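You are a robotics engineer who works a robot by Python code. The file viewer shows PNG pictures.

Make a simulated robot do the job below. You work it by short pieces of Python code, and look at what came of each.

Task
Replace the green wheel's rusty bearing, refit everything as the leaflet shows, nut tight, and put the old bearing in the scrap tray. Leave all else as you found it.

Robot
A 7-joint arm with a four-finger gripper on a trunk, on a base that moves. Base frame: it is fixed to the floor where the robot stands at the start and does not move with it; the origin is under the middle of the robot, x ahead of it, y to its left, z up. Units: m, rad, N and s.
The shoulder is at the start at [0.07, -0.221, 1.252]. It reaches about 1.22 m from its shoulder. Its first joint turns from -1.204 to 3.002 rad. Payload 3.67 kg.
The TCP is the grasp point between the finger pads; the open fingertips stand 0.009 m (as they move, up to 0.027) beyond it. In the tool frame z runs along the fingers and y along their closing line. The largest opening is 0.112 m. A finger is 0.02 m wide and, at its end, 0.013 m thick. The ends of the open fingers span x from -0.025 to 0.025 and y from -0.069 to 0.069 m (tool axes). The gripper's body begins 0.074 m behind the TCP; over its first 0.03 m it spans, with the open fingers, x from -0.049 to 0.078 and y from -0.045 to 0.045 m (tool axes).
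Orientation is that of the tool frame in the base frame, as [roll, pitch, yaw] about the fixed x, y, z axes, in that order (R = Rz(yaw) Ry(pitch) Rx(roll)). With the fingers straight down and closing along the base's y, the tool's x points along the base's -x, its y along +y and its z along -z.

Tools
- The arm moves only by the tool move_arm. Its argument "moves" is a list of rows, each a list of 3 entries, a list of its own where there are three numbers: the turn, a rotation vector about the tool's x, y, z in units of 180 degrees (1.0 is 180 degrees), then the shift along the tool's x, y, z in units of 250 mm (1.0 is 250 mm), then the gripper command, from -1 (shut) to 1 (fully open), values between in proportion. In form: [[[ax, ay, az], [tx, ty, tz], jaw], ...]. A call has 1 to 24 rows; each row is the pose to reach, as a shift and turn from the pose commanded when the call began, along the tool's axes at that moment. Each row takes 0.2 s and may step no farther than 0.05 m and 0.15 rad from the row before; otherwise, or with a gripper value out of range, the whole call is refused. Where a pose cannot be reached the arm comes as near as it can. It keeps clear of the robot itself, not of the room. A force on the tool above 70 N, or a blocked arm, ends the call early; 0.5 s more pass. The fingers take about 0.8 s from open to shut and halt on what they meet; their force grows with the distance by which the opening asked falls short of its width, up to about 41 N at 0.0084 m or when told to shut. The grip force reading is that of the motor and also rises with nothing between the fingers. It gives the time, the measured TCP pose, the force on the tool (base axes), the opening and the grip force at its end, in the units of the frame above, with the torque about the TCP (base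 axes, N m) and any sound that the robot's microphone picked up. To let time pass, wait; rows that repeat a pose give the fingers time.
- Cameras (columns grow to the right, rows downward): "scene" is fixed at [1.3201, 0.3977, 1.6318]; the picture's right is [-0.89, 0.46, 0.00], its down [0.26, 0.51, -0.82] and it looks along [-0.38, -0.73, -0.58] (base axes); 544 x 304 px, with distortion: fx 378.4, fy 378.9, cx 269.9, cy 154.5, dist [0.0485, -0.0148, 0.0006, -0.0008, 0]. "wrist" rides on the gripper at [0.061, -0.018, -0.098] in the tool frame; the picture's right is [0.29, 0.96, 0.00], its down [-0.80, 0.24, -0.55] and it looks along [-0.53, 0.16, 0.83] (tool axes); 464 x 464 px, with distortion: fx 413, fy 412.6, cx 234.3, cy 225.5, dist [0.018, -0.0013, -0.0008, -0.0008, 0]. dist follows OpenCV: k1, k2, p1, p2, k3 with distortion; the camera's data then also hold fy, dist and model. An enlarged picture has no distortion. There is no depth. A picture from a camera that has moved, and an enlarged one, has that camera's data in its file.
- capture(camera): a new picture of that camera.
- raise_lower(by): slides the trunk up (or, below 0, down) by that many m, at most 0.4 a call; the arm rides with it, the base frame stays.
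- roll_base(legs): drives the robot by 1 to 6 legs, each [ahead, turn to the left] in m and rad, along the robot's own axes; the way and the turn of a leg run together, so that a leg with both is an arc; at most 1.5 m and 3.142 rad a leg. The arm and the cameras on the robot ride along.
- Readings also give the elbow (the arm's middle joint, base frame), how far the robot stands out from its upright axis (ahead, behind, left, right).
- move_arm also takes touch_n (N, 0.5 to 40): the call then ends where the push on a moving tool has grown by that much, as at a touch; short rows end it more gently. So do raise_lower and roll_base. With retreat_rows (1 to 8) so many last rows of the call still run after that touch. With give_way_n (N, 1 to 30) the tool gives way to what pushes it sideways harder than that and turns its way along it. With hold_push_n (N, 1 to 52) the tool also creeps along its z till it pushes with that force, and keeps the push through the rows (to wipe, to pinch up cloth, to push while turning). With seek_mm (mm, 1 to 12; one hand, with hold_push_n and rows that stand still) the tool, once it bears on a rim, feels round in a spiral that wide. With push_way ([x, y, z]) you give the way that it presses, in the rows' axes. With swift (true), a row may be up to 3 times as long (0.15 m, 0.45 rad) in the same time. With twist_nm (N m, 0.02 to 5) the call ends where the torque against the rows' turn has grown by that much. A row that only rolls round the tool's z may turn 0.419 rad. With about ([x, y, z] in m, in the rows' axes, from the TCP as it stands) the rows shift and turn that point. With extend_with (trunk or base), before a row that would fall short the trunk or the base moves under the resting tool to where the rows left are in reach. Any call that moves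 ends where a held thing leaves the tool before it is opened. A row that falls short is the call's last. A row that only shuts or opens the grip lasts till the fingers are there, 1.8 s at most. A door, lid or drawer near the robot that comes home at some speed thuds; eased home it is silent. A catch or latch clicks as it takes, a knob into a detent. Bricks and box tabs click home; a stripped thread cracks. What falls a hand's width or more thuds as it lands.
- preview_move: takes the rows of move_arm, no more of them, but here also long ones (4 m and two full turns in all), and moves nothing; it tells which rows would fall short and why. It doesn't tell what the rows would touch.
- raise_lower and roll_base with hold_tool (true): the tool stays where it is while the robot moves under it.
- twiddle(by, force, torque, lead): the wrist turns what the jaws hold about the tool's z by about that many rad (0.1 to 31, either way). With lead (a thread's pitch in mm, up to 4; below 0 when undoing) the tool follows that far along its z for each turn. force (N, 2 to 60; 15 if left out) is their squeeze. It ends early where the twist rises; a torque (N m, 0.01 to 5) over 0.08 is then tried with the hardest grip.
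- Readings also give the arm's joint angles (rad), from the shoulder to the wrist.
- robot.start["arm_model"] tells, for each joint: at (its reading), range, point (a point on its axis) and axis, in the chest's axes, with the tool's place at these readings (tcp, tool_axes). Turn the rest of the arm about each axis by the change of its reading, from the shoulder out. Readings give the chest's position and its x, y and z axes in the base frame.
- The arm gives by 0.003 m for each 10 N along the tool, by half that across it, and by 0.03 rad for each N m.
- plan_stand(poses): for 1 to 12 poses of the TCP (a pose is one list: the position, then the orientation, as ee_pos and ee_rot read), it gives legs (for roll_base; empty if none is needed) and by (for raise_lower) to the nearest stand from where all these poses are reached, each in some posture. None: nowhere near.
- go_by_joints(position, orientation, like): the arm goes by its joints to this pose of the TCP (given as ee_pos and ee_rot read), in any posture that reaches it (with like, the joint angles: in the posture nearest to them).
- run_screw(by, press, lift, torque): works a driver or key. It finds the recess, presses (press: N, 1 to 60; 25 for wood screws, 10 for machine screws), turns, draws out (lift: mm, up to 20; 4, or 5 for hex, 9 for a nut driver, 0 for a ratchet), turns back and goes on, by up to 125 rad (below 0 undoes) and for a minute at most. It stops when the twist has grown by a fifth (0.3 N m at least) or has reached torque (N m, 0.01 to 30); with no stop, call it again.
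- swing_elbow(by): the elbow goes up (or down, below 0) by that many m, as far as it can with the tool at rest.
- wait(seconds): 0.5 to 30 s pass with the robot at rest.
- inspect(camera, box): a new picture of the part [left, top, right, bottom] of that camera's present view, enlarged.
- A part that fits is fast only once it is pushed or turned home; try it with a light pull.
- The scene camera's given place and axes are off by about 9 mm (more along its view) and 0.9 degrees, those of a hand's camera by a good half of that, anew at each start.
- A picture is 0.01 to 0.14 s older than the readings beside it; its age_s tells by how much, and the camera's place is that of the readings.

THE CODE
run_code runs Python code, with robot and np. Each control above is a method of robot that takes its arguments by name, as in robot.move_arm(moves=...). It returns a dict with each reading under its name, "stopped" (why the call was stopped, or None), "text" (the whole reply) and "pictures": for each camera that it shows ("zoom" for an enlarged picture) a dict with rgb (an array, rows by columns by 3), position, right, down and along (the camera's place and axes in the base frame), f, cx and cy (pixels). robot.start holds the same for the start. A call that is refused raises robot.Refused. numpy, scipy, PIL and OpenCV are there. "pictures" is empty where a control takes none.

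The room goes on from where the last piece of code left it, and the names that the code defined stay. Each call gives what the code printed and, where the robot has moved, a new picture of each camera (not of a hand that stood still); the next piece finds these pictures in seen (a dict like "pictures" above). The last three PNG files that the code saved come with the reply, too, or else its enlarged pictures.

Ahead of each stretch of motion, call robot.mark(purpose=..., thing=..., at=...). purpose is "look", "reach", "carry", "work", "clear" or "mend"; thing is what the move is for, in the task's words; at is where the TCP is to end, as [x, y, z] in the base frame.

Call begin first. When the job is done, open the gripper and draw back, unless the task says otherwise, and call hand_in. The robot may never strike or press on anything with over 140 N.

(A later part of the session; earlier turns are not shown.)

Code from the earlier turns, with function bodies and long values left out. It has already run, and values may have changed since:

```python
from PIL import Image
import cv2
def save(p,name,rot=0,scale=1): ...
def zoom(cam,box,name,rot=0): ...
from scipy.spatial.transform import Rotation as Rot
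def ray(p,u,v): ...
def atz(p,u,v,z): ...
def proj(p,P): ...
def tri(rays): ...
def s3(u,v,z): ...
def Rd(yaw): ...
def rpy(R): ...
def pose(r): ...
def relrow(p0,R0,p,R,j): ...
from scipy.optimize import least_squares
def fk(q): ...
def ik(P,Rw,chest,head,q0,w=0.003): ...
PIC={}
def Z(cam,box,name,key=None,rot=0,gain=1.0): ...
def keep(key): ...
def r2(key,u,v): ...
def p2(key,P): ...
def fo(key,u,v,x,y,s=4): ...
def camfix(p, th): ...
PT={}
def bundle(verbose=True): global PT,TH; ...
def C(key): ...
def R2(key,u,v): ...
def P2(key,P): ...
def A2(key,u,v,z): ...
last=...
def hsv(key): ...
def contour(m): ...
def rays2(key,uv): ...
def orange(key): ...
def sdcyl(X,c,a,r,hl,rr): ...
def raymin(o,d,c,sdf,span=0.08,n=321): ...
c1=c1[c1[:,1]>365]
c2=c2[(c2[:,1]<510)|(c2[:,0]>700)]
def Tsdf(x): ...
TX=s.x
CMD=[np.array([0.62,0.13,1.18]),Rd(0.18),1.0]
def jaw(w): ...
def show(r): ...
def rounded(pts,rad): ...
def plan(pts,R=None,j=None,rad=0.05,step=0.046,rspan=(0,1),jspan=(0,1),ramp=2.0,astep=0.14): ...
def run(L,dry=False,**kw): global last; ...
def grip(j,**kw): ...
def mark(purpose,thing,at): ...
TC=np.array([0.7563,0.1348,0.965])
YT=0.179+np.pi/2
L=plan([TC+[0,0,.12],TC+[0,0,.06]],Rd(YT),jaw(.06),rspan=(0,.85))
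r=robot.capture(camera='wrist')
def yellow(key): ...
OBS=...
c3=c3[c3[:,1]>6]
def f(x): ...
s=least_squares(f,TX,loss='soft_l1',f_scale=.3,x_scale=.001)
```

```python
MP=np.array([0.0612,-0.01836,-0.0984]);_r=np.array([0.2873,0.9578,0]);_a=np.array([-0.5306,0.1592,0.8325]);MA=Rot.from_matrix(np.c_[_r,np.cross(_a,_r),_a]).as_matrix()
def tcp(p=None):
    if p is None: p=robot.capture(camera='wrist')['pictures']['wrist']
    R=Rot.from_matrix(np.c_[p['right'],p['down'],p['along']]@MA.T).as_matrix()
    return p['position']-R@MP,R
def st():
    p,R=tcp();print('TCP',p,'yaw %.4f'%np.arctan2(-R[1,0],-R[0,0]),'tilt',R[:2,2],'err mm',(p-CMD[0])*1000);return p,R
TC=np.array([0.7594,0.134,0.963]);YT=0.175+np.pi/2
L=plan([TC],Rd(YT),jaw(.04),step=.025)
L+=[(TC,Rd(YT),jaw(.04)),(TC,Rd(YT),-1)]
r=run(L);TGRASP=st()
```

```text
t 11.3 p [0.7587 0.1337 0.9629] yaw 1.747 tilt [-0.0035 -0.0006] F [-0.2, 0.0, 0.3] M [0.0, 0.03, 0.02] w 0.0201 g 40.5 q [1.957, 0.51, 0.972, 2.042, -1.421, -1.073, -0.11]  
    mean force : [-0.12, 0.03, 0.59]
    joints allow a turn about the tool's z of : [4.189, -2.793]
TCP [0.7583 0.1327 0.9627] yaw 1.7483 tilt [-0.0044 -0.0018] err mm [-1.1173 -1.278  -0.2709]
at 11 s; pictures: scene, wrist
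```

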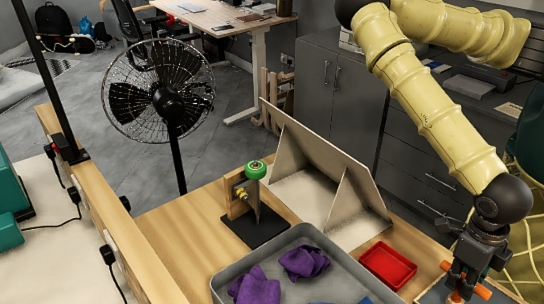

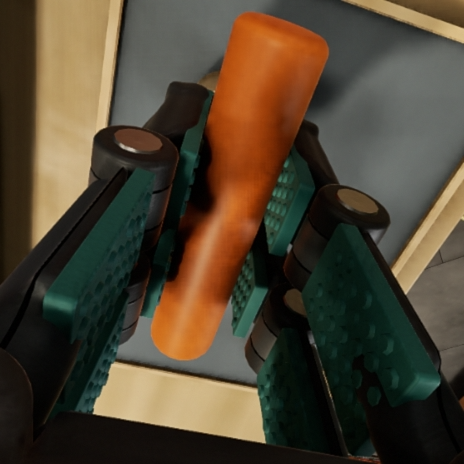

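```python
AX=np.array([1.025,-0.2855,1.0789]);YS=1.163
L=plan([TC+[0,0,.2],[AX[0],AX[1],1.25],[AX[0],AX[1],1.197]],Rd(YS),-1,rad=[.13,.05],rspan=(.15,.9))
run(L,dry=True)
mark('carry','T-handle nut tool to the axle nut',[AX[0],AX[1],1.183])
r=run(L);st()
z=Z('scene',[190,95,324,185],'a.png','s4')
z=Z('wrist',[0,0,464,464],'b.png','w4')
z=Z('scene',[212,128,302,178],'c.png','s4b')
```

```text
18 every row is in reach
t 16.1 p [ 1.0237 -0.2836  1.1965] yaw 1.168 tilt [ 0.0028 -0.0001] F [-0.9, -0.4, -0.7] M [0.03, 0.03, -0.01] w 0.0199 g 40.7 q [2.248, 1.018, 0.918, 1.51, -1.234, -1.539, -0.548]  
    joints allow a turn about the tool's z of : [4.887, -2.443]
TCP [ 1.0231 -0.2836  1.1973] yaw 1.1701 tilt [ 0.0011 -0.0011] err mm [-1.9253  1.9018  0.3356]
at 16 s; pictures: scene, wrist, a.png, b.png, c.png
```

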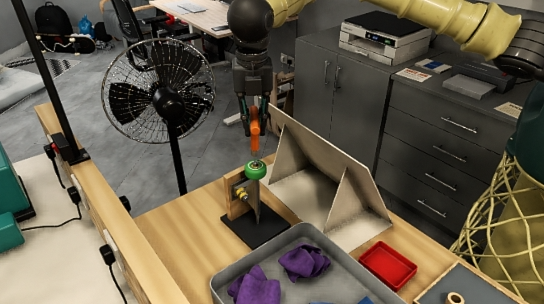

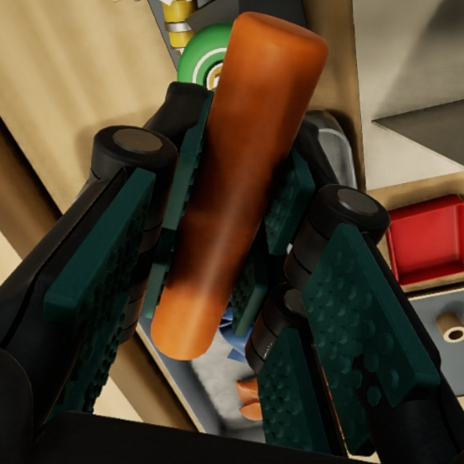

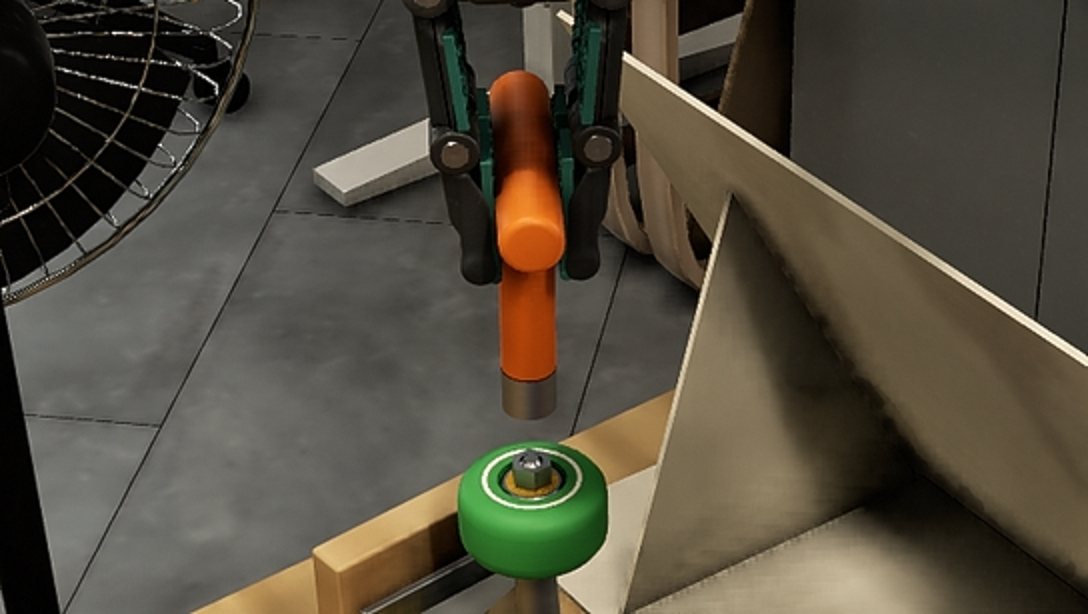

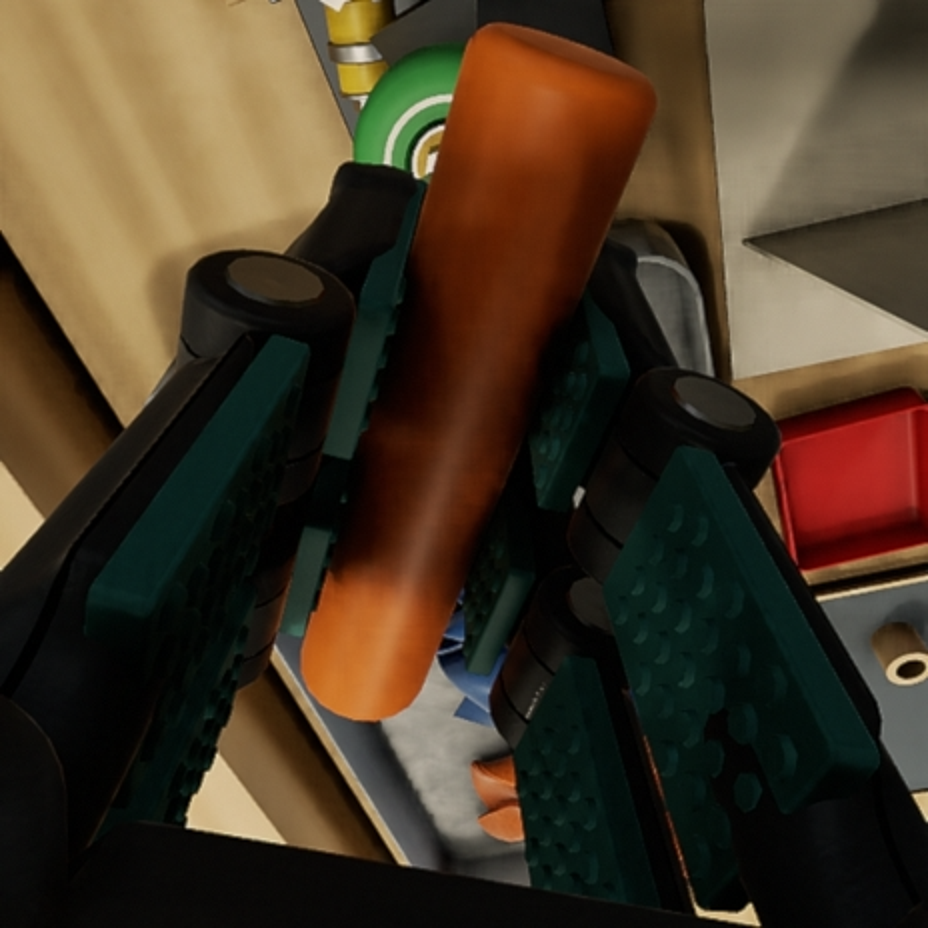

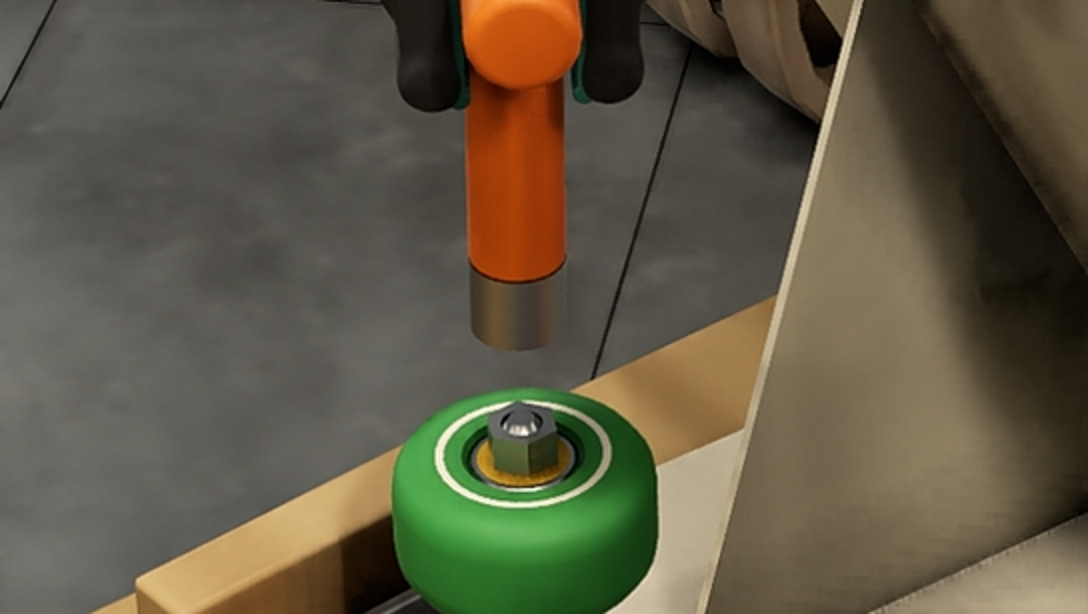

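```python
z=Z('wrist',[165,15,245,95],'a.png','w4b')
def white(key):
    h=hsv(key);return (h[...,1]<60)&(h[...,2]>185)
def ringpts(key,c,r0,r1,mask=None):
    m=white(key) if mask is None else mask
    v,u=np.nonzero(m);uv=np.c_[u,v]*2+.5
    o,d=rays2(key,uv);X=o+d*((c[2]-o[2])/d[:,2])[:,None]
    rr=np.linalg.norm((X-c)[:,:2],axis=1);return uv[(rr>r0)&(rr<r1)]
def circfit(data,c,r,fixz=False,fixr=False):
    def f(x):
        out=[]
        for k,uv in data:
            o,d=rays2(k,uv);X=o+d*((x[2]-o[2])/d[:,2])[:,None]
            out.append((np.linalg.norm(X[:,:2]-x[:2],axis=1)-x[3])*1000*np.sqrt(200/len(uv)))
        return np.r_[np.concatenate(out),(x[2]-c[2])*1e7*fixz,(x[3]-r)*1e7*fixr]
    s=least_squares(f,np.r_[c,r],loss='soft_l1',f_scale=.5,x_scale=.001);return s.x,np.median(np.abs(s.fun))
c=tri([R2('w1',444,583),R2('s1',524,286)])[0];print(c)
D=[(k,ringpts(k,c,.015,.02)) for k in ['w1','s1','w4b']];print([len(d[1]) for d in D])
x,e=circfit(D,c,.017);print(x,e)
for d in D: print(d[0],circfit([d],x[:3],x[3],True,True))
RING=x
p,R=tcp()
# bar in hand
pts=np.array([(466,50),(452,100),(440,150),(425,200),(657,100),(640,150),(618,200),(600,250),(497,23),(560,37),(620,62),(302,660),(310,698),(365,721),(410,706),(428,670),(445,625),(318,610)],float)
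c4=contour(orange('s4'))[::5];c4=c4[(c4[:,1]<365)&((c4[:,1]>200)|(c4[:,1]<95))]
def f(x): return np.concatenate([raymin(*rays2(k,c),x[:3],Tsdf(x))*w for k,c,w in [('w4',pts,3),('s4',c4,1)]])*1000
s=least_squares(f,np.r_[p,0,0,YS-np.pi/2,.0102,.05,.009],loss='soft_l1',f_scale=.5,x_scale=.001);print(s.x,np.median(np.abs(s.fun)))
print('bar in tool',R.T@(s.x[:3]-p),'stem dir',R.T@(-Rot.from_euler('xyz',s.x[3:6]).as_matrix()[:,2]))
for l in [.09,.094,.098]: print(l,P2('s4b',p+R@[0,0,l]))
print(P2('s4b',PT['nuttop']))
```

```text
[ 1.0251 -0.2855  1.0694]
[4224, 609, 5794]
[ 1.0248 -0.2852  1.0699  0.0168] 0.08724434050700411
w1 (array([ 1.0249, -0.2856,  1.0699,  0.0168]), np.float64(0.090937235835123))
s1 (array([ 1.0253, -0.2854,  1.0699,  0.0168]), np.float64(0.23990918029046396))
w4b (array([ 1.0243, -0.2851,  1.0699,  0.0168]), np.float64(0.07601147998637423))
[ 1.023  -0.2829  1.1985  0.0048 -0.0289 -0.4059  0.0104  0.0501  0.009 ] 0.24876368409147523
bar in tool [-0.0006  0.0003 -0.0012] stem dir [-0.0052 -0.0275  0.9996]
0.09 [528.6755 303.4202]
0.094 [529.412  319.9095]
0.098 [530.1448 336.3145]
[522.2909 422.9784]
at 16 s; pictures: a.png
```

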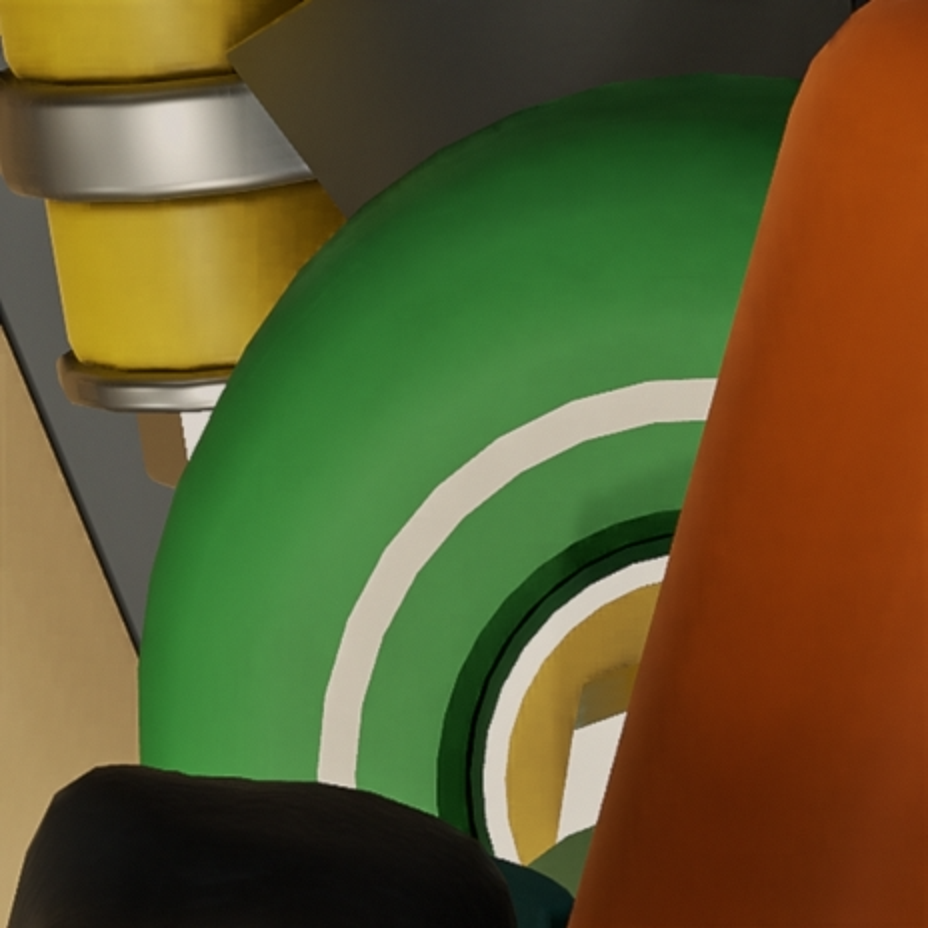

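```python
AX=np.array([1.0246,-0.2852,1.0789]);SOCK=np.array([-0.0008,-0.0021,0.0945])
p,R=tcp()
want=AX+[0,0,.004]-R@SOCK;print(want,want-p)
mark('work','axle nut, loosen with the T-tool',want)
r=run(plan([CMD[0]+(want-p)*[.7,.7,1]+(want-CMD[0])*[.3,.3,0]],step=.01));st()
z=Z('scene',[212,128,302,178],'c.png','s5')
```

```text
[ 1.0223 -0.285   1.1774] [-0.0008 -0.0014 -0.0199]
t 17.8 p [ 1.0217 -0.2856  1.178 ] yaw 1.158 tilt [-0.0001  0.0012] F [0.7, -0.1, -0.9] M [0.01, -0.01, 0.0] w 0.0199 g 40.7 q [2.225, 1.033, 0.92, 1.525, -1.251, -1.52, -0.534]  
    joints allow a turn about the tool's z of : [4.887, -2.443]
TCP [ 1.0214 -0.2849  1.1783] yaw 1.1605 tilt [0.0017 0.0019] err mm [-2.1565  1.4679  1.2691]
at 18 s; pictures: scene, wrist, c.png
```

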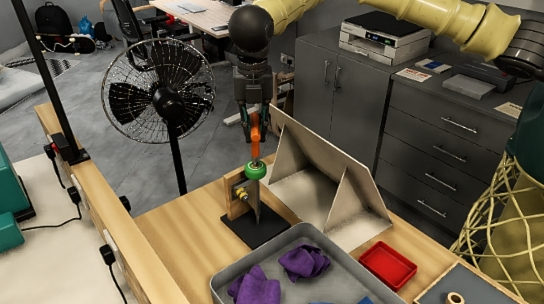

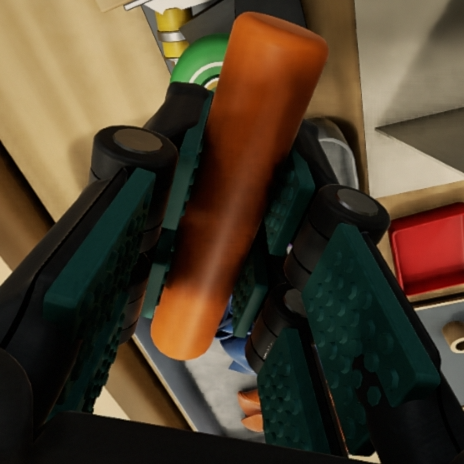

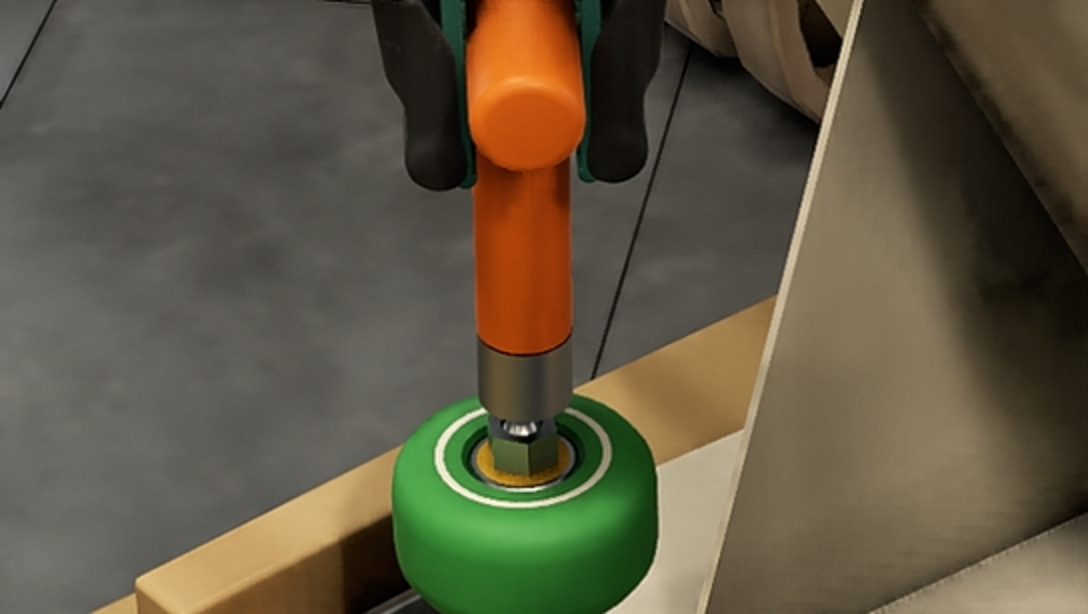

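```python
r=robot.run_screw(by=-6.28,press=10,lift=9);last=r;print(r['text'])
CMD[0],CMD[1]=tcp();st()
z=Z('scene',[212,128,302,178],'c.png','s6')
```

```text
time_s: 45.4
ee_pos: [1.0212, -0.2804, 1.172]
ee_rot: [3.132, -0.086, -3.055]
contact_force: [-0.7, -0.1, 1.5]
moment: [-0.08, 0.06, 0.01]
gripper_width: 0.0199
grip_force: 40.8
joint angles: [2.499, 0.691, 0.253, 1.471, -0.738, -1.25, 0.29]
elbow: [0.6097, -0.4301, 1.5561]
trunk travel left (down, up): [-0.701, 0.139]
robot x, y, heading: [0.1424, 0.0165, 0.245]
stands out: [0.847, 0.28, 0.3, 0.636]
chest position: [0.1467, 0.0175, 1.2518]
chest axes: [[0.9694, 0.2453, 0.0002], [-0.2453, 0.9694, 0.0007], [0.0, -0.0007, 1.0]]
turned: -2.845
stopped: the bit has left its recess
TCP [ 1.0208 -0.2796  1.1729] yaw 0.0870 tilt [-0.0862  0.0017] err mm [0. 0. 0.]
at 45 s; pictures: scene, wrist, c.png
```

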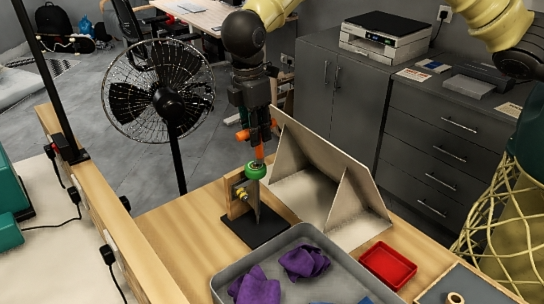

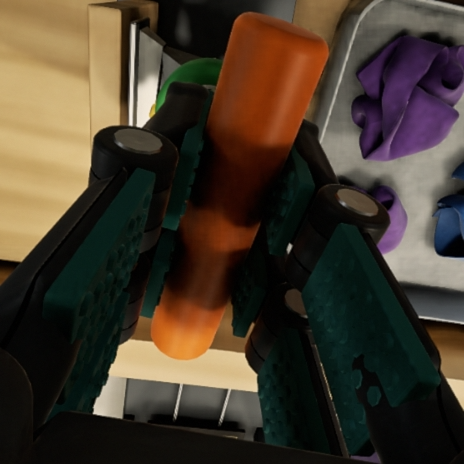

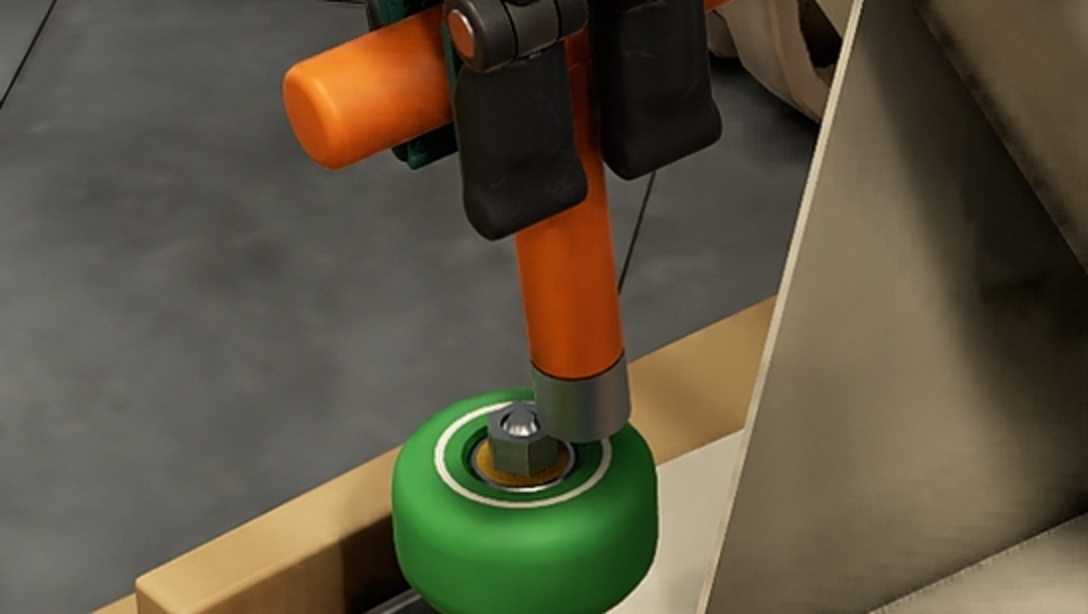

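```python
z=Z('scene',[190,95,324,185],'a.png','s6a')
z=Z('wrist',[0,0,464,464],'b.png','w6')
p,R=tcp()
print('pred socket',P2('s6',p+R@SOCK),p+R@SOCK)
def crop(keys,box,name,sc=6,gain=1.0):
    ims=[]
    for k in keys:
        im=PIC[k]['rgb'][box[1]//2:box[3]//2,box[0]//2:box[2]//2];im=(255*(im/255.)**(1/gain)).astype(np.uint8)
        ims.append(cv2.resize(im,None,fx=sc,fy=sc,interpolation=cv2.INTER_CUBIC))
    Image.fromarray(np.hstack(ims)).save(name)
crop(['s4b','s5','s6'],[450,240,650,520],'c.png',4)
def Tsdf2(x,p,R):
    Rr=Rot.from_euler('xyz',x[3:6]).as_matrix();c=x[:3]
    return lambda X:np.minimum(sdcyl((X-p)@R,c,Rr[:,0],x[6],x[7],.003),sdcyl((X-p)@R,c+.06*Rr[:,2],Rr[:,2],x[8],.06,0))
def edges(key,rows):
    m=orange(key);out=[]
    for v in rows:
        u=np.nonzero(m[v//2,220:330])[0]+220
        out+=[(u.min()*2-.5,v//2*2+.5),(u.max()*2+1.5,v//2*2+.5)]
    return np.array(out)
e6=edges('s6',range(250,345,6));e4=edges('s4b',range(120,255,6))
p4,R4=tcp(PIC['w4'])
data=[('w4',pts,3,p4,R4),('w6',pts,3,p,R),('s4',c4,.7,p4,R4),('s4b',e4,1,p4,R4),('s6',e6,1,p,R)]
def f(x): return np.concatenate([raymin(*rays2(k,c),pp,Tsdf2(x,pp,RR))*w for k,c,w,pp,RR in data])*1000
s=least_squares(f,np.r_[0,0,0,0.02,0,0,.0102,.05,.009],loss='soft_l1',f_scale=.5,x_scale=.001);print(s.x,np.median(np.abs(s.fun)))
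sd=Rot.from_euler('xyz',s.x[3:6]).as_matrix()[:,2];print(sd,s.x[:3]+sd*.0955)
```

```text
pred socket [581.5114 412.0356] [ 1.0136 -0.2815  1.0787]
[-0.0005  0.0004 -0.0015  0.0289  0.005   0.002   0.0103  0.0501  0.0092] 0.173661625820983
[ 0.0051 -0.0289  0.9996] [-0.     -0.0024  0.094 ]
at 45 s; pictures: a.png, b.png, c.png
```

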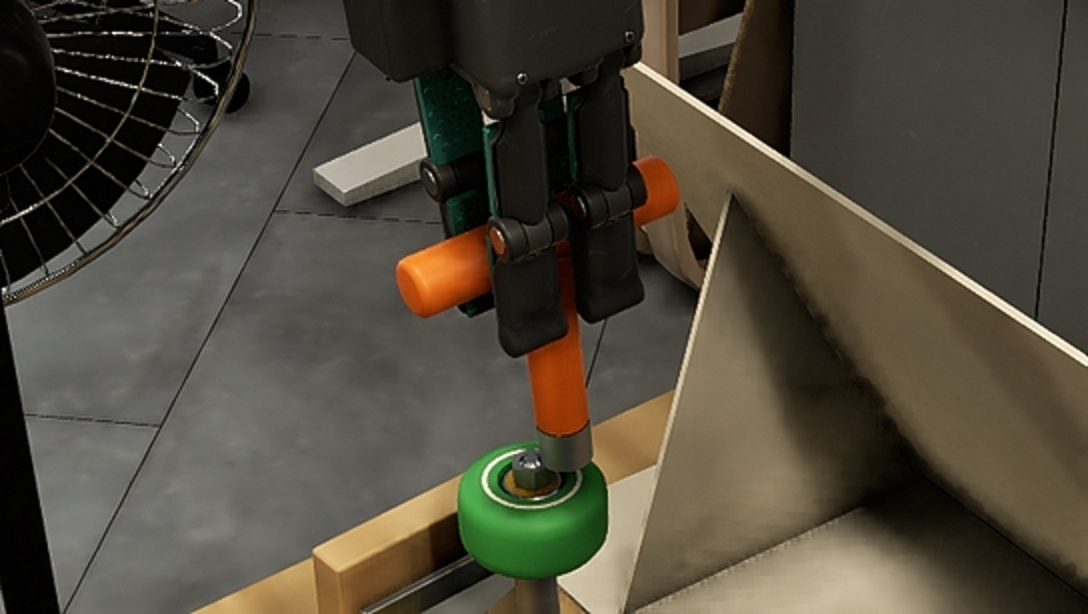

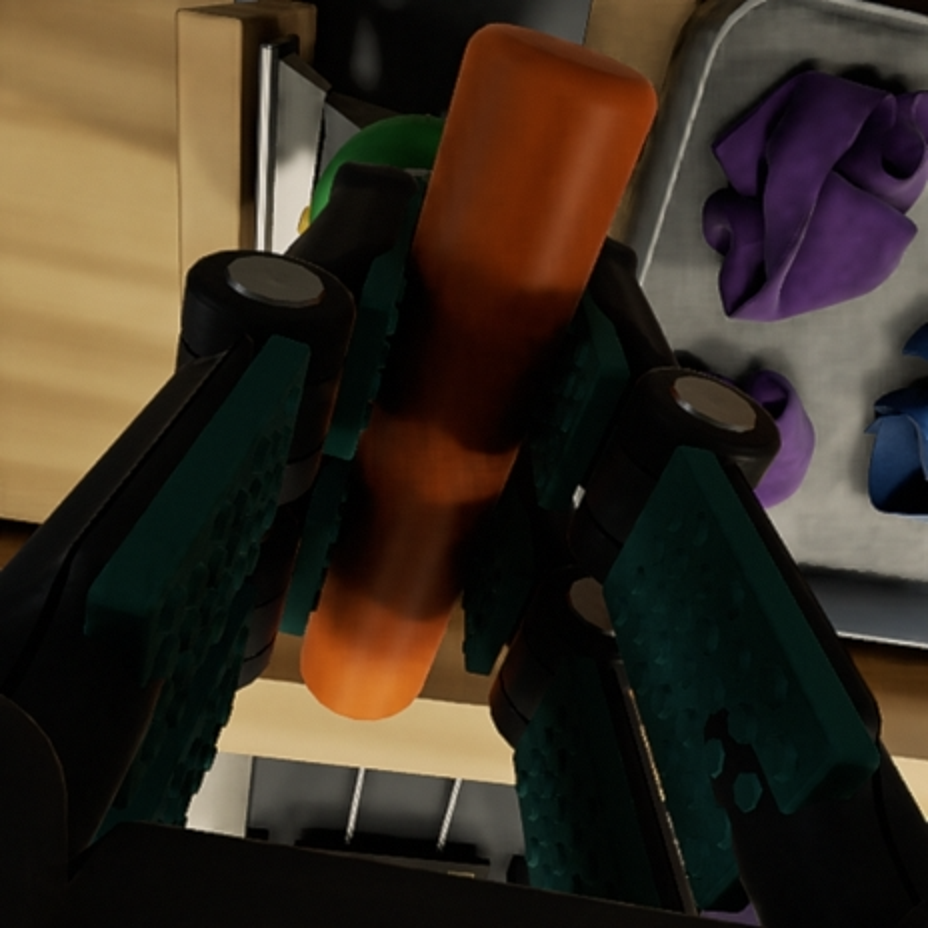

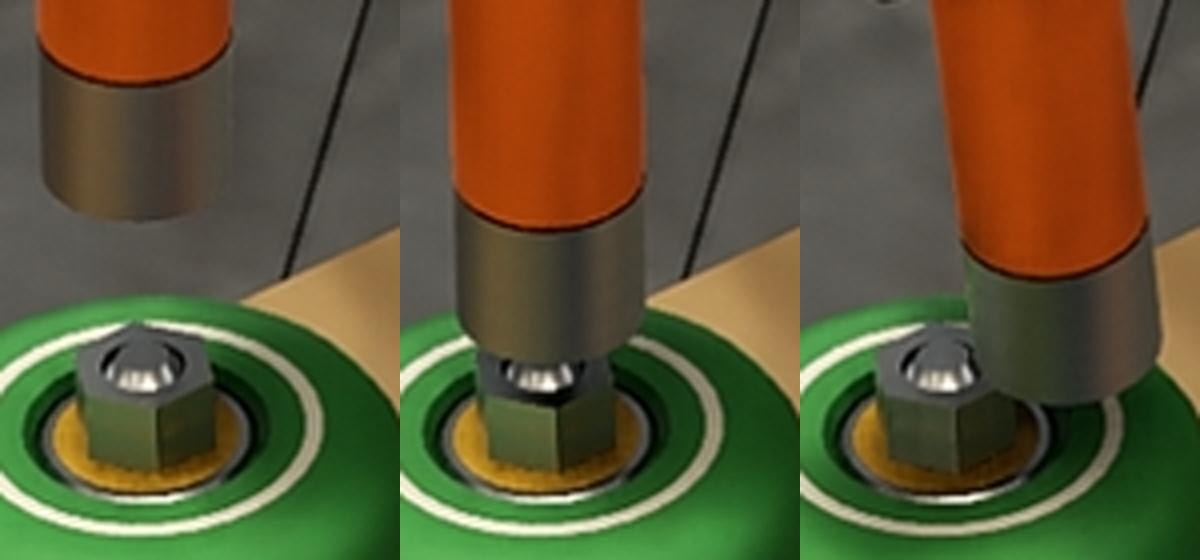

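```python
cs=np.array([A2('w1',u,v,1.0774) for u,v in [(455,603),(521,649),(499,706),(411,715),(346,669),(368,613)]]);d=cs-cs.mean(0)
print(np.degrees(np.arctan2(d[:,1],d[:,0]))%60,np.linalg.norm(d,axis=1))
SOCK=np.array([-0.0002,-0.0023,0.0942]);SD=np.array([0.004,-0.029,1]);SD/=np.linalg.norm(SD)
def align(a,b):
    v=np.cross(a,b);return Rot.from_rotvec(v/np.linalg.norm(v)*np.arcsin(np.linalg.norm(v))).as_matrix()
def Tpose(tip,yaw):
    R=Rd(yaw)@align(SD,[0,0,1]);return np.array(tip)-R@SOCK,R
def sock():
    p,R=tcp();p2_,R2_=pose(last);print('socket-axle mm',(p+R@SOCK-AX)*1000,'by ee',(p2_+R2_@SOCK-AX)*1000,'stem',(R@SD)[:2]);return p+R@SOCK
mark('mend','T-tool socket back over the axle nut',Tpose(AX+[0,0,.002],0.0)[0])
P,R=Tpose(AX+[0,0,.002],0.0)
L=plan([CMD[0]+[0,0,.007],P+[0,0,.004],P],R,-1,rad=.003,step=.004,rspan=(.3,.85))
r=run(L);sock()
z=Z('scene',[212,128,302,178],'c.png','s7');print(P2('s7',AX+[0,0,.002]))
```

```text
[12.1052 11.519  11.8001 11.4257 10.6755 11.718 ] [0.0073 0.0074 0.0076 0.0074 0.0074 0.0074]
t 47.0 p [ 1.0253 -0.2861  1.1744] yaw 0.005 tilt [0.0089 0.0316] F [-0.8, 0.3, -0.3] M [-0.01, 0.0, 0.0] w 0.0199 g 40.6 q [2.545, 0.721, 0.232, 1.52, -0.771, -1.15, 0.386]  
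    joints allow a turn about the tool's z of : [3.84, -3.491]
socket-axle mm [0.9129 0.3864 2.6247] by ee [ 1.7449 -0.2185  1.28  ] stem [0.0028 0.0024]
[524.0429 409.0056]
at 47 s; pictures: scene, wrist, c.png
```

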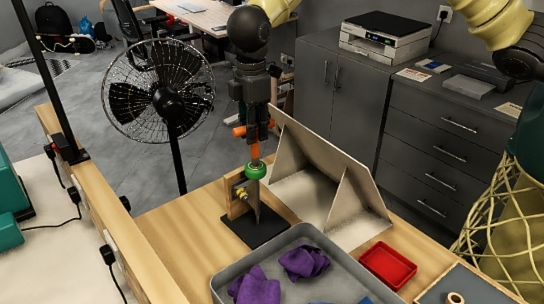

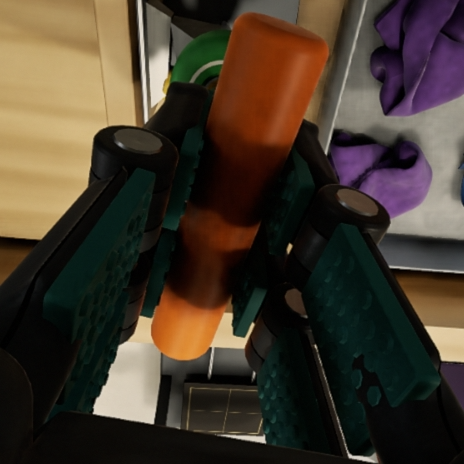

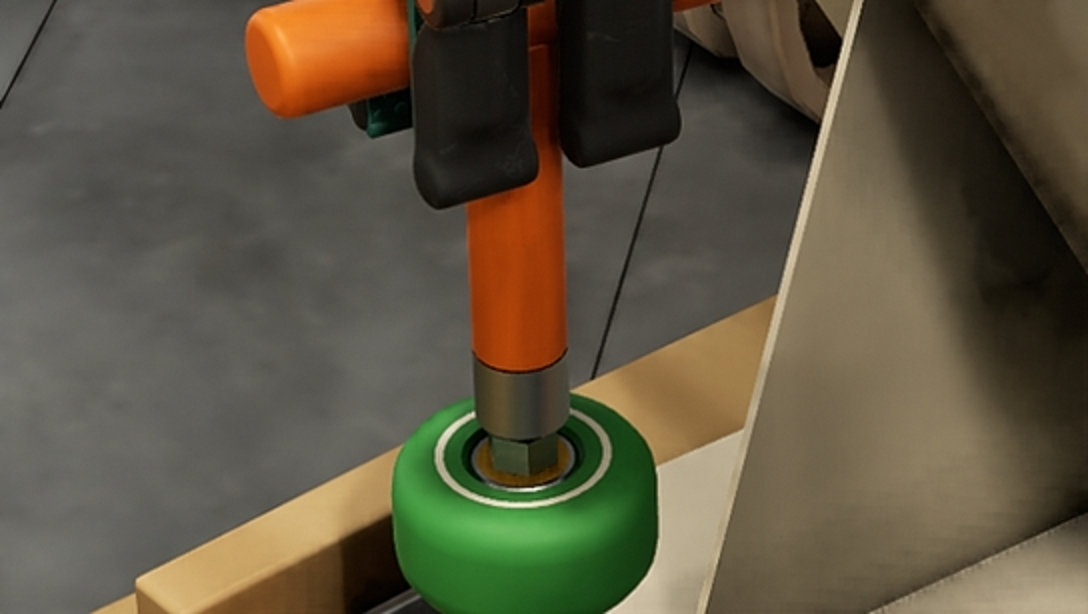

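```python
OFF=np.array([-0.0006,-0.0002,0])
mark('work','axle nut, seat the T-tool',Tpose(AX+[0,0,-.008],0.2)[0])
L=[(*Tpose(AX+OFF+[0,0,dz],y),-1) for dz,y in [(.001,.1),(0,.2),(-.0015,.2),(-.003,.2),(-.0045,.2),(-.006,.2),(-.0075,.2),(-.0085,.2)]]
r=run(L,touch_n=5);sock()
z=Z('scene',[212,128,302,178],'c.png','s7')
```

```text
t 48.6 p [ 1.0252 -0.2876  1.1726] yaw 0.207 tilt [0.0011 0.0335] F [-1.1, 0.4, -0.2] M [-0.01, -0.02, -0.04] w 0.0199 g 40.8 q [2.531, 0.742, 0.264, 1.515, -0.798, -1.173, 0.197] STOP stopped in row 6: the force on the tool changed by as much as was asked; the commanded pose now lies on the row's line, as far along as the tool got
    joints allow a turn about the tool's z of : [4.014, -3.316]
    stopped in row 6 : the force on the tool changed by as much as was asked; the commanded pose now lies on the row's line, as far along as the tool got
socket-axle mm [ 0.8271 -0.0295 -1.4497] by ee [ 1.3754 -1.4498 -0.5203] stem [0.0023 0.0038]
at 49 s; pictures: scene, wrist, c.png
```

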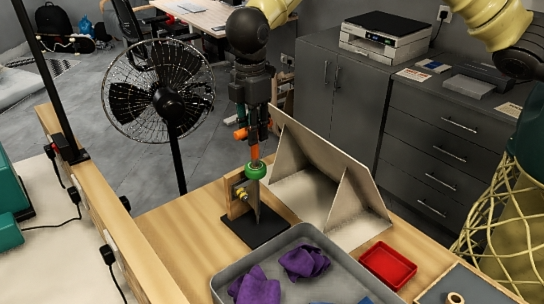

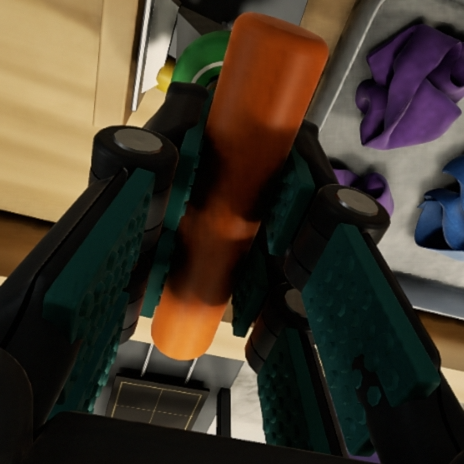

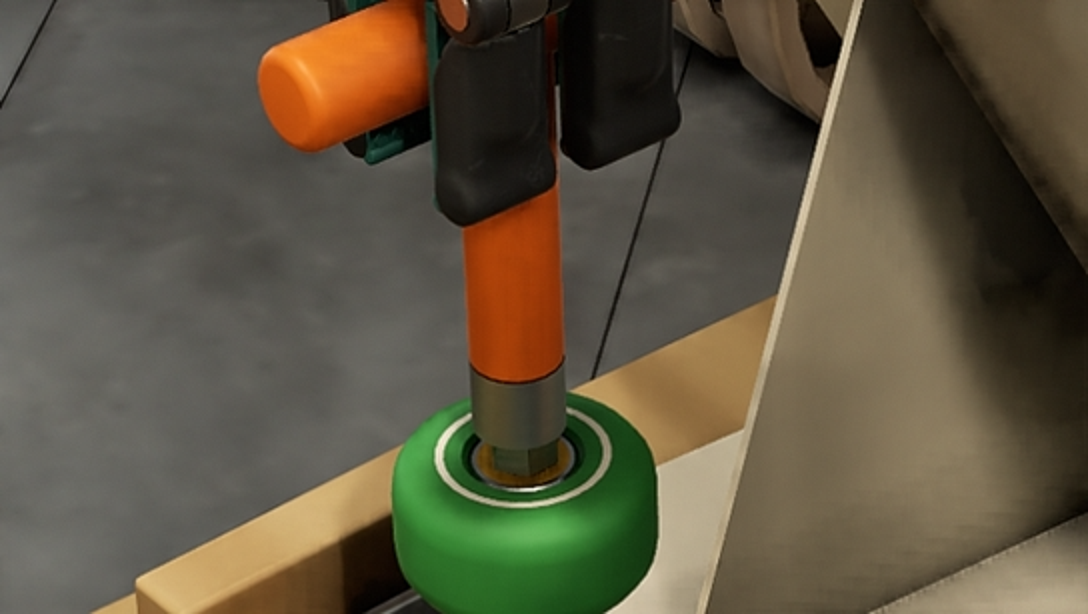

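```python
def run(L,dry=False,**kw):
    global last
    for i in range(0,len(L),24):
        part=L[i:i+24]
        rows=[relrow(CMD[0],CMD[1],p,R,np.clip(j,-1,1)) for p,R,j in part]
        if dry: print(len(L),robot.preview_move(moves=rows)['text']);return
        r=robot.move_arm(moves=rows,**kw);last=r;show(r)
        pm,Rm=tcp();pm=(pm+pose(r)[0])/2
        if r['stopped']:
            best=None;seq=[tuple(CMD)]+list(part)
            for a,b in zip(seq[:-1],seq[1:]):
                rv=Rot.from_matrix(a[1].T@b[1]).as_rotvec()
                for t in np.linspace(0,1,41):
                    p=a[0]+(b[0]-a[0])*t;R=a[1]@Rot.from_rotvec(rv*t).as_matrix()
                    e=np.hypot(np.linalg.norm(p-pm),.05*Rot.from_matrix(R.T@Rm).magnitude())
                    if best is None or e<best[0]: best=(e,p,R,b[2])
            CMD[:]=best[1:];break
        CMD[:]=[part[-1][0].copy(),part[-1][1].copy(),part[-1][2]]
        if any(k in kw for k in ['hold_push_n','give_way_n']):
            CMD[0][2]=pm[2]-0.0003*r['contact_force'][2]
            if 'seek_mm' in kw or 'give_way_n' in kw: CMD[0][:2]=pm[:2]
    return r
CMD[0],CMD[1]=Tpose(AX+OFF+[0,0,-.0012],.2)
OFF=np.array([-0.0009,-0.0001,0])
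L=[(*Tpose(AX+OFF+[0,0,dz],y),-1) for dz,y in [(-.001,.33),(-.001,.46),(-.001,.59),(-.001,.70),(-.002,.72),(-.003,.72),(-.0045,.72),(-.006,.72),(-.0075,.72),(-.009,.72)]]
r=run(L,touch_n=6);sock()
z=Z('scene',[212,128,302,178],'c.png','s7')
```

```text
t 50.9 p [ 1.0244 -0.2866  1.1646] yaw 0.722 tilt [-0.0097  0.0322] F [1.7, 2.0, -0.3] M [0.17, -0.2, 0.04] w 0.0199 g 40.9 q [2.491, 0.805, 0.358, 1.513, -0.883, -1.223, -0.272]  
    joints allow a turn about the tool's z of : [4.538, -2.793]
socket-axle mm [ 0.0168  1.0597 -8.7413] by ee [ 0.5557  0.0408 -8.5142] stem [0.0044 0.0072]
at 51 s; pictures: scene, wrist, c.png
```

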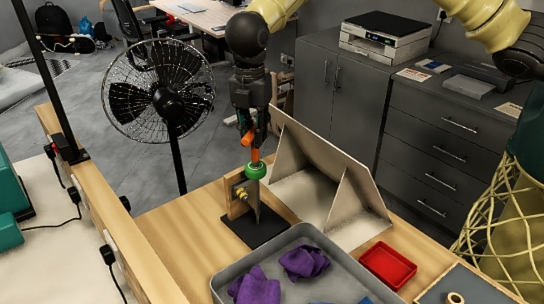

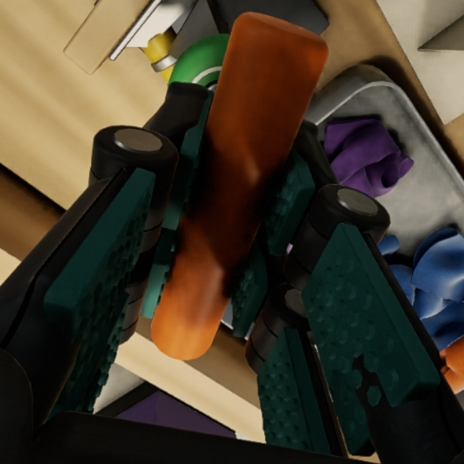

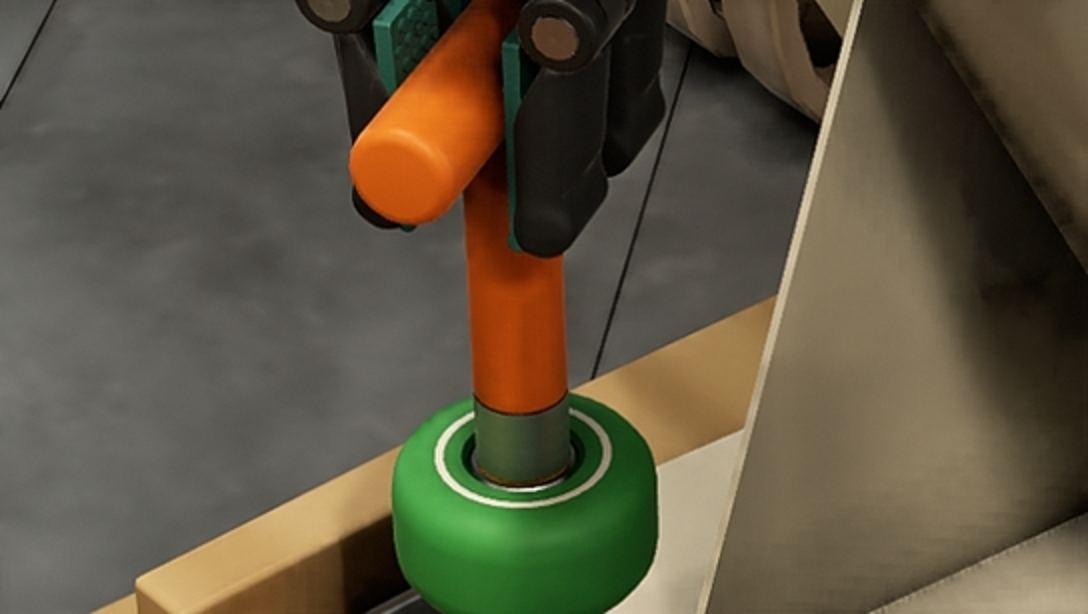

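```python
OFF=np.array([-0.0003,0.0005,0])
mark('work','axle nut, loosen with the T-tool',Tpose(AX+[0,0,-.009],3.2)[0])
L=[(*Tpose(AX+OFF+[0,0,-.0095],y),-1) for y in [.76,.81,.86,.92]]
r=run(L);sock()
z=Z('scene',[190,125,324,255],'c.png','s7')
```

```text
t 52.0 p [ 1.0254 -0.2858  1.1645] yaw 0.919 tilt [-0.0157  0.0233] F [-0.3, 0.4, 0.3] M [-0.04, -0.05, -0.14] w 0.0199 g 40.4 q [2.477, 0.813, 0.384, 1.51, -0.906, -1.243, -0.454]  
    joints allow a turn about the tool's z of : [4.712, -2.618]
socket-axle mm [ 0.8541  0.0342 -8.7553] by ee [ 1.2727  0.3577 -8.6222] stem [0.003 0.003]
at 52 s; pictures: scene, wrist, c.png
```

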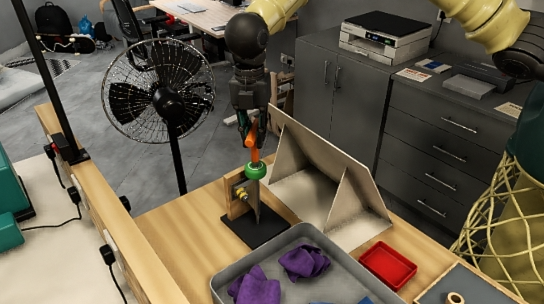

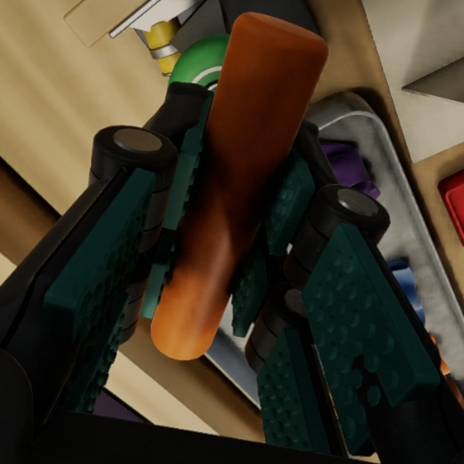

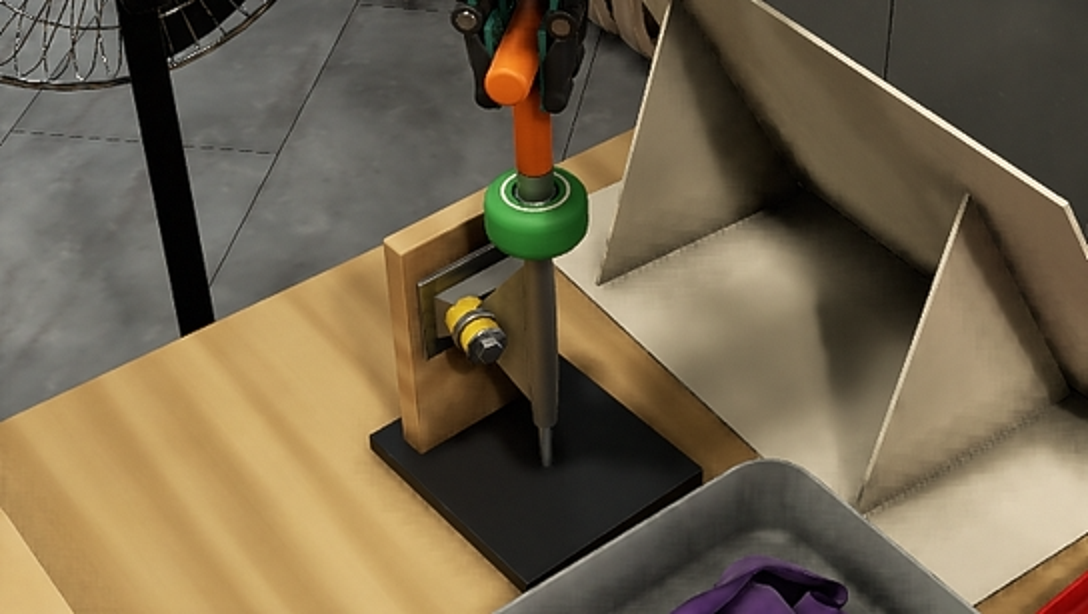

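```python
L=[(*Tpose(AX+OFF+[0,0,-.0095],y),-1) for y in [.98,1.05,1.12]]
r=run(L,twist_nm=2.5);sock()
z=Z('scene',[190,125,324,255],'c.png','s8')
```

```text
t 52.9 p [ 1.0257 -0.2854  1.1645] yaw 1.120 tilt [-0.0204  0.0166] F [-1.4, -0.6, 2.3] M [-0.08, 0.12, -0.11] w 0.0199 g 40.5 q [2.457, 0.831, 0.422, 1.504, -0.937, -1.272, -0.639]  
    joints allow a turn about the tool's z of : [4.887, -2.443]
socket-axle mm [ 0.5824  1.719  -9.7915] by ee [ 1.3336  0.5373 -8.6251] stem [0.0009 0.0001]
at 53 s; pictures: scene, wrist, c.png
```

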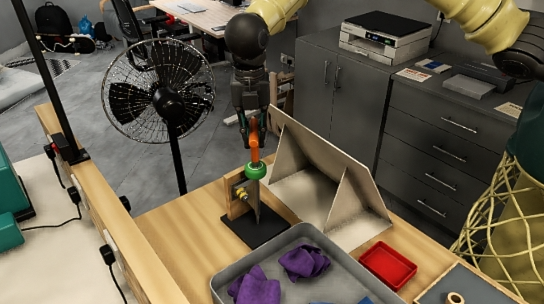

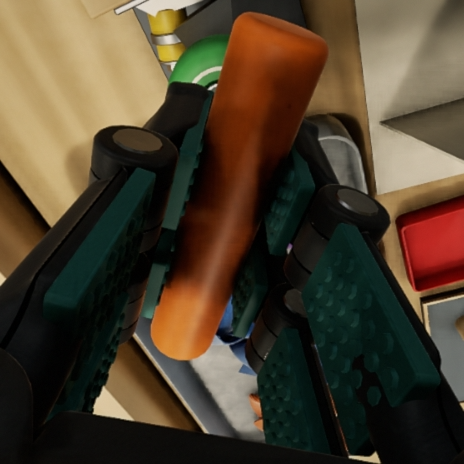

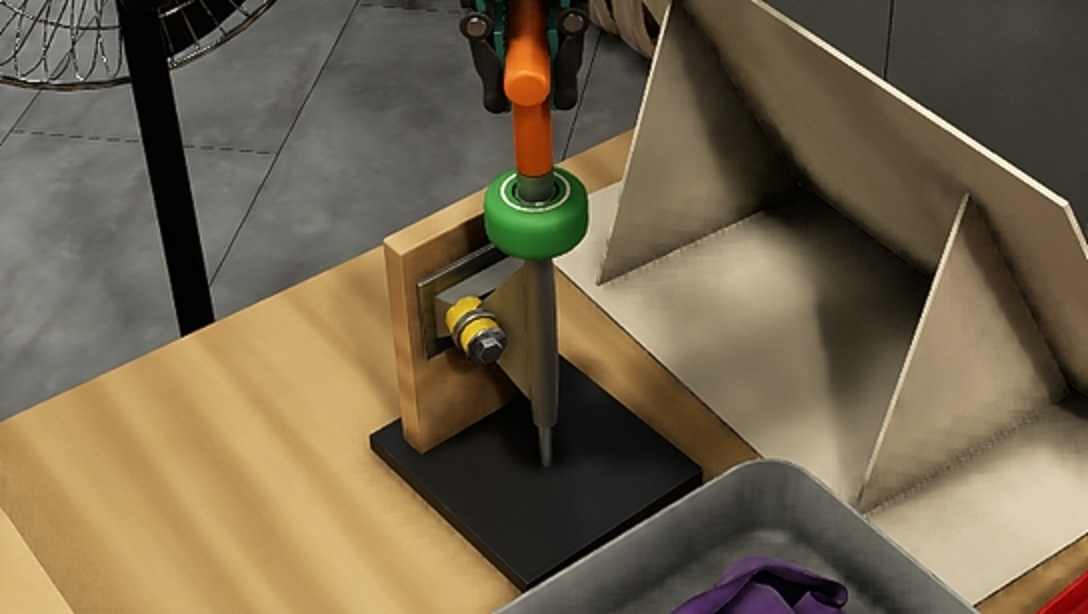

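```python
OFF=np.array([-0.0005,0.0003,0])
L=[(*Tpose(AX+OFF+[0,0,-.0092+.0007*(y-1.12)/2.1],y),-1) for y in np.linspace(1.12,3.25,16)[1:]]
run(L,dry=True)
r=run(L,twist_nm=2.5);sock()
z=Z('scene',[212,128,302,178],'c.png','s8')
```

```text
15 every row is in reach
t 56.3 p [ 1.0255 -0.2858  1.1647] yaw -3.032 tilt [-0.003 -0.018] F [-1.7, 0.3, -0.8] M [0.01, 0.12, -0.04] w 0.0199 g 41.2 q [2.339, 0.955, 0.693, 1.522, -1.157, -1.41, -2.66]  
    joints allow a turn about the tool's z of : [6.283, -0.349]
socket-axle mm [-1.9491  0.6127 -8.0076] by ee [ 0.1624 -0.0351 -8.4237] stem [-0.0019  0.0116]
at 56 s; pictures: scene, wrist, c.png
```

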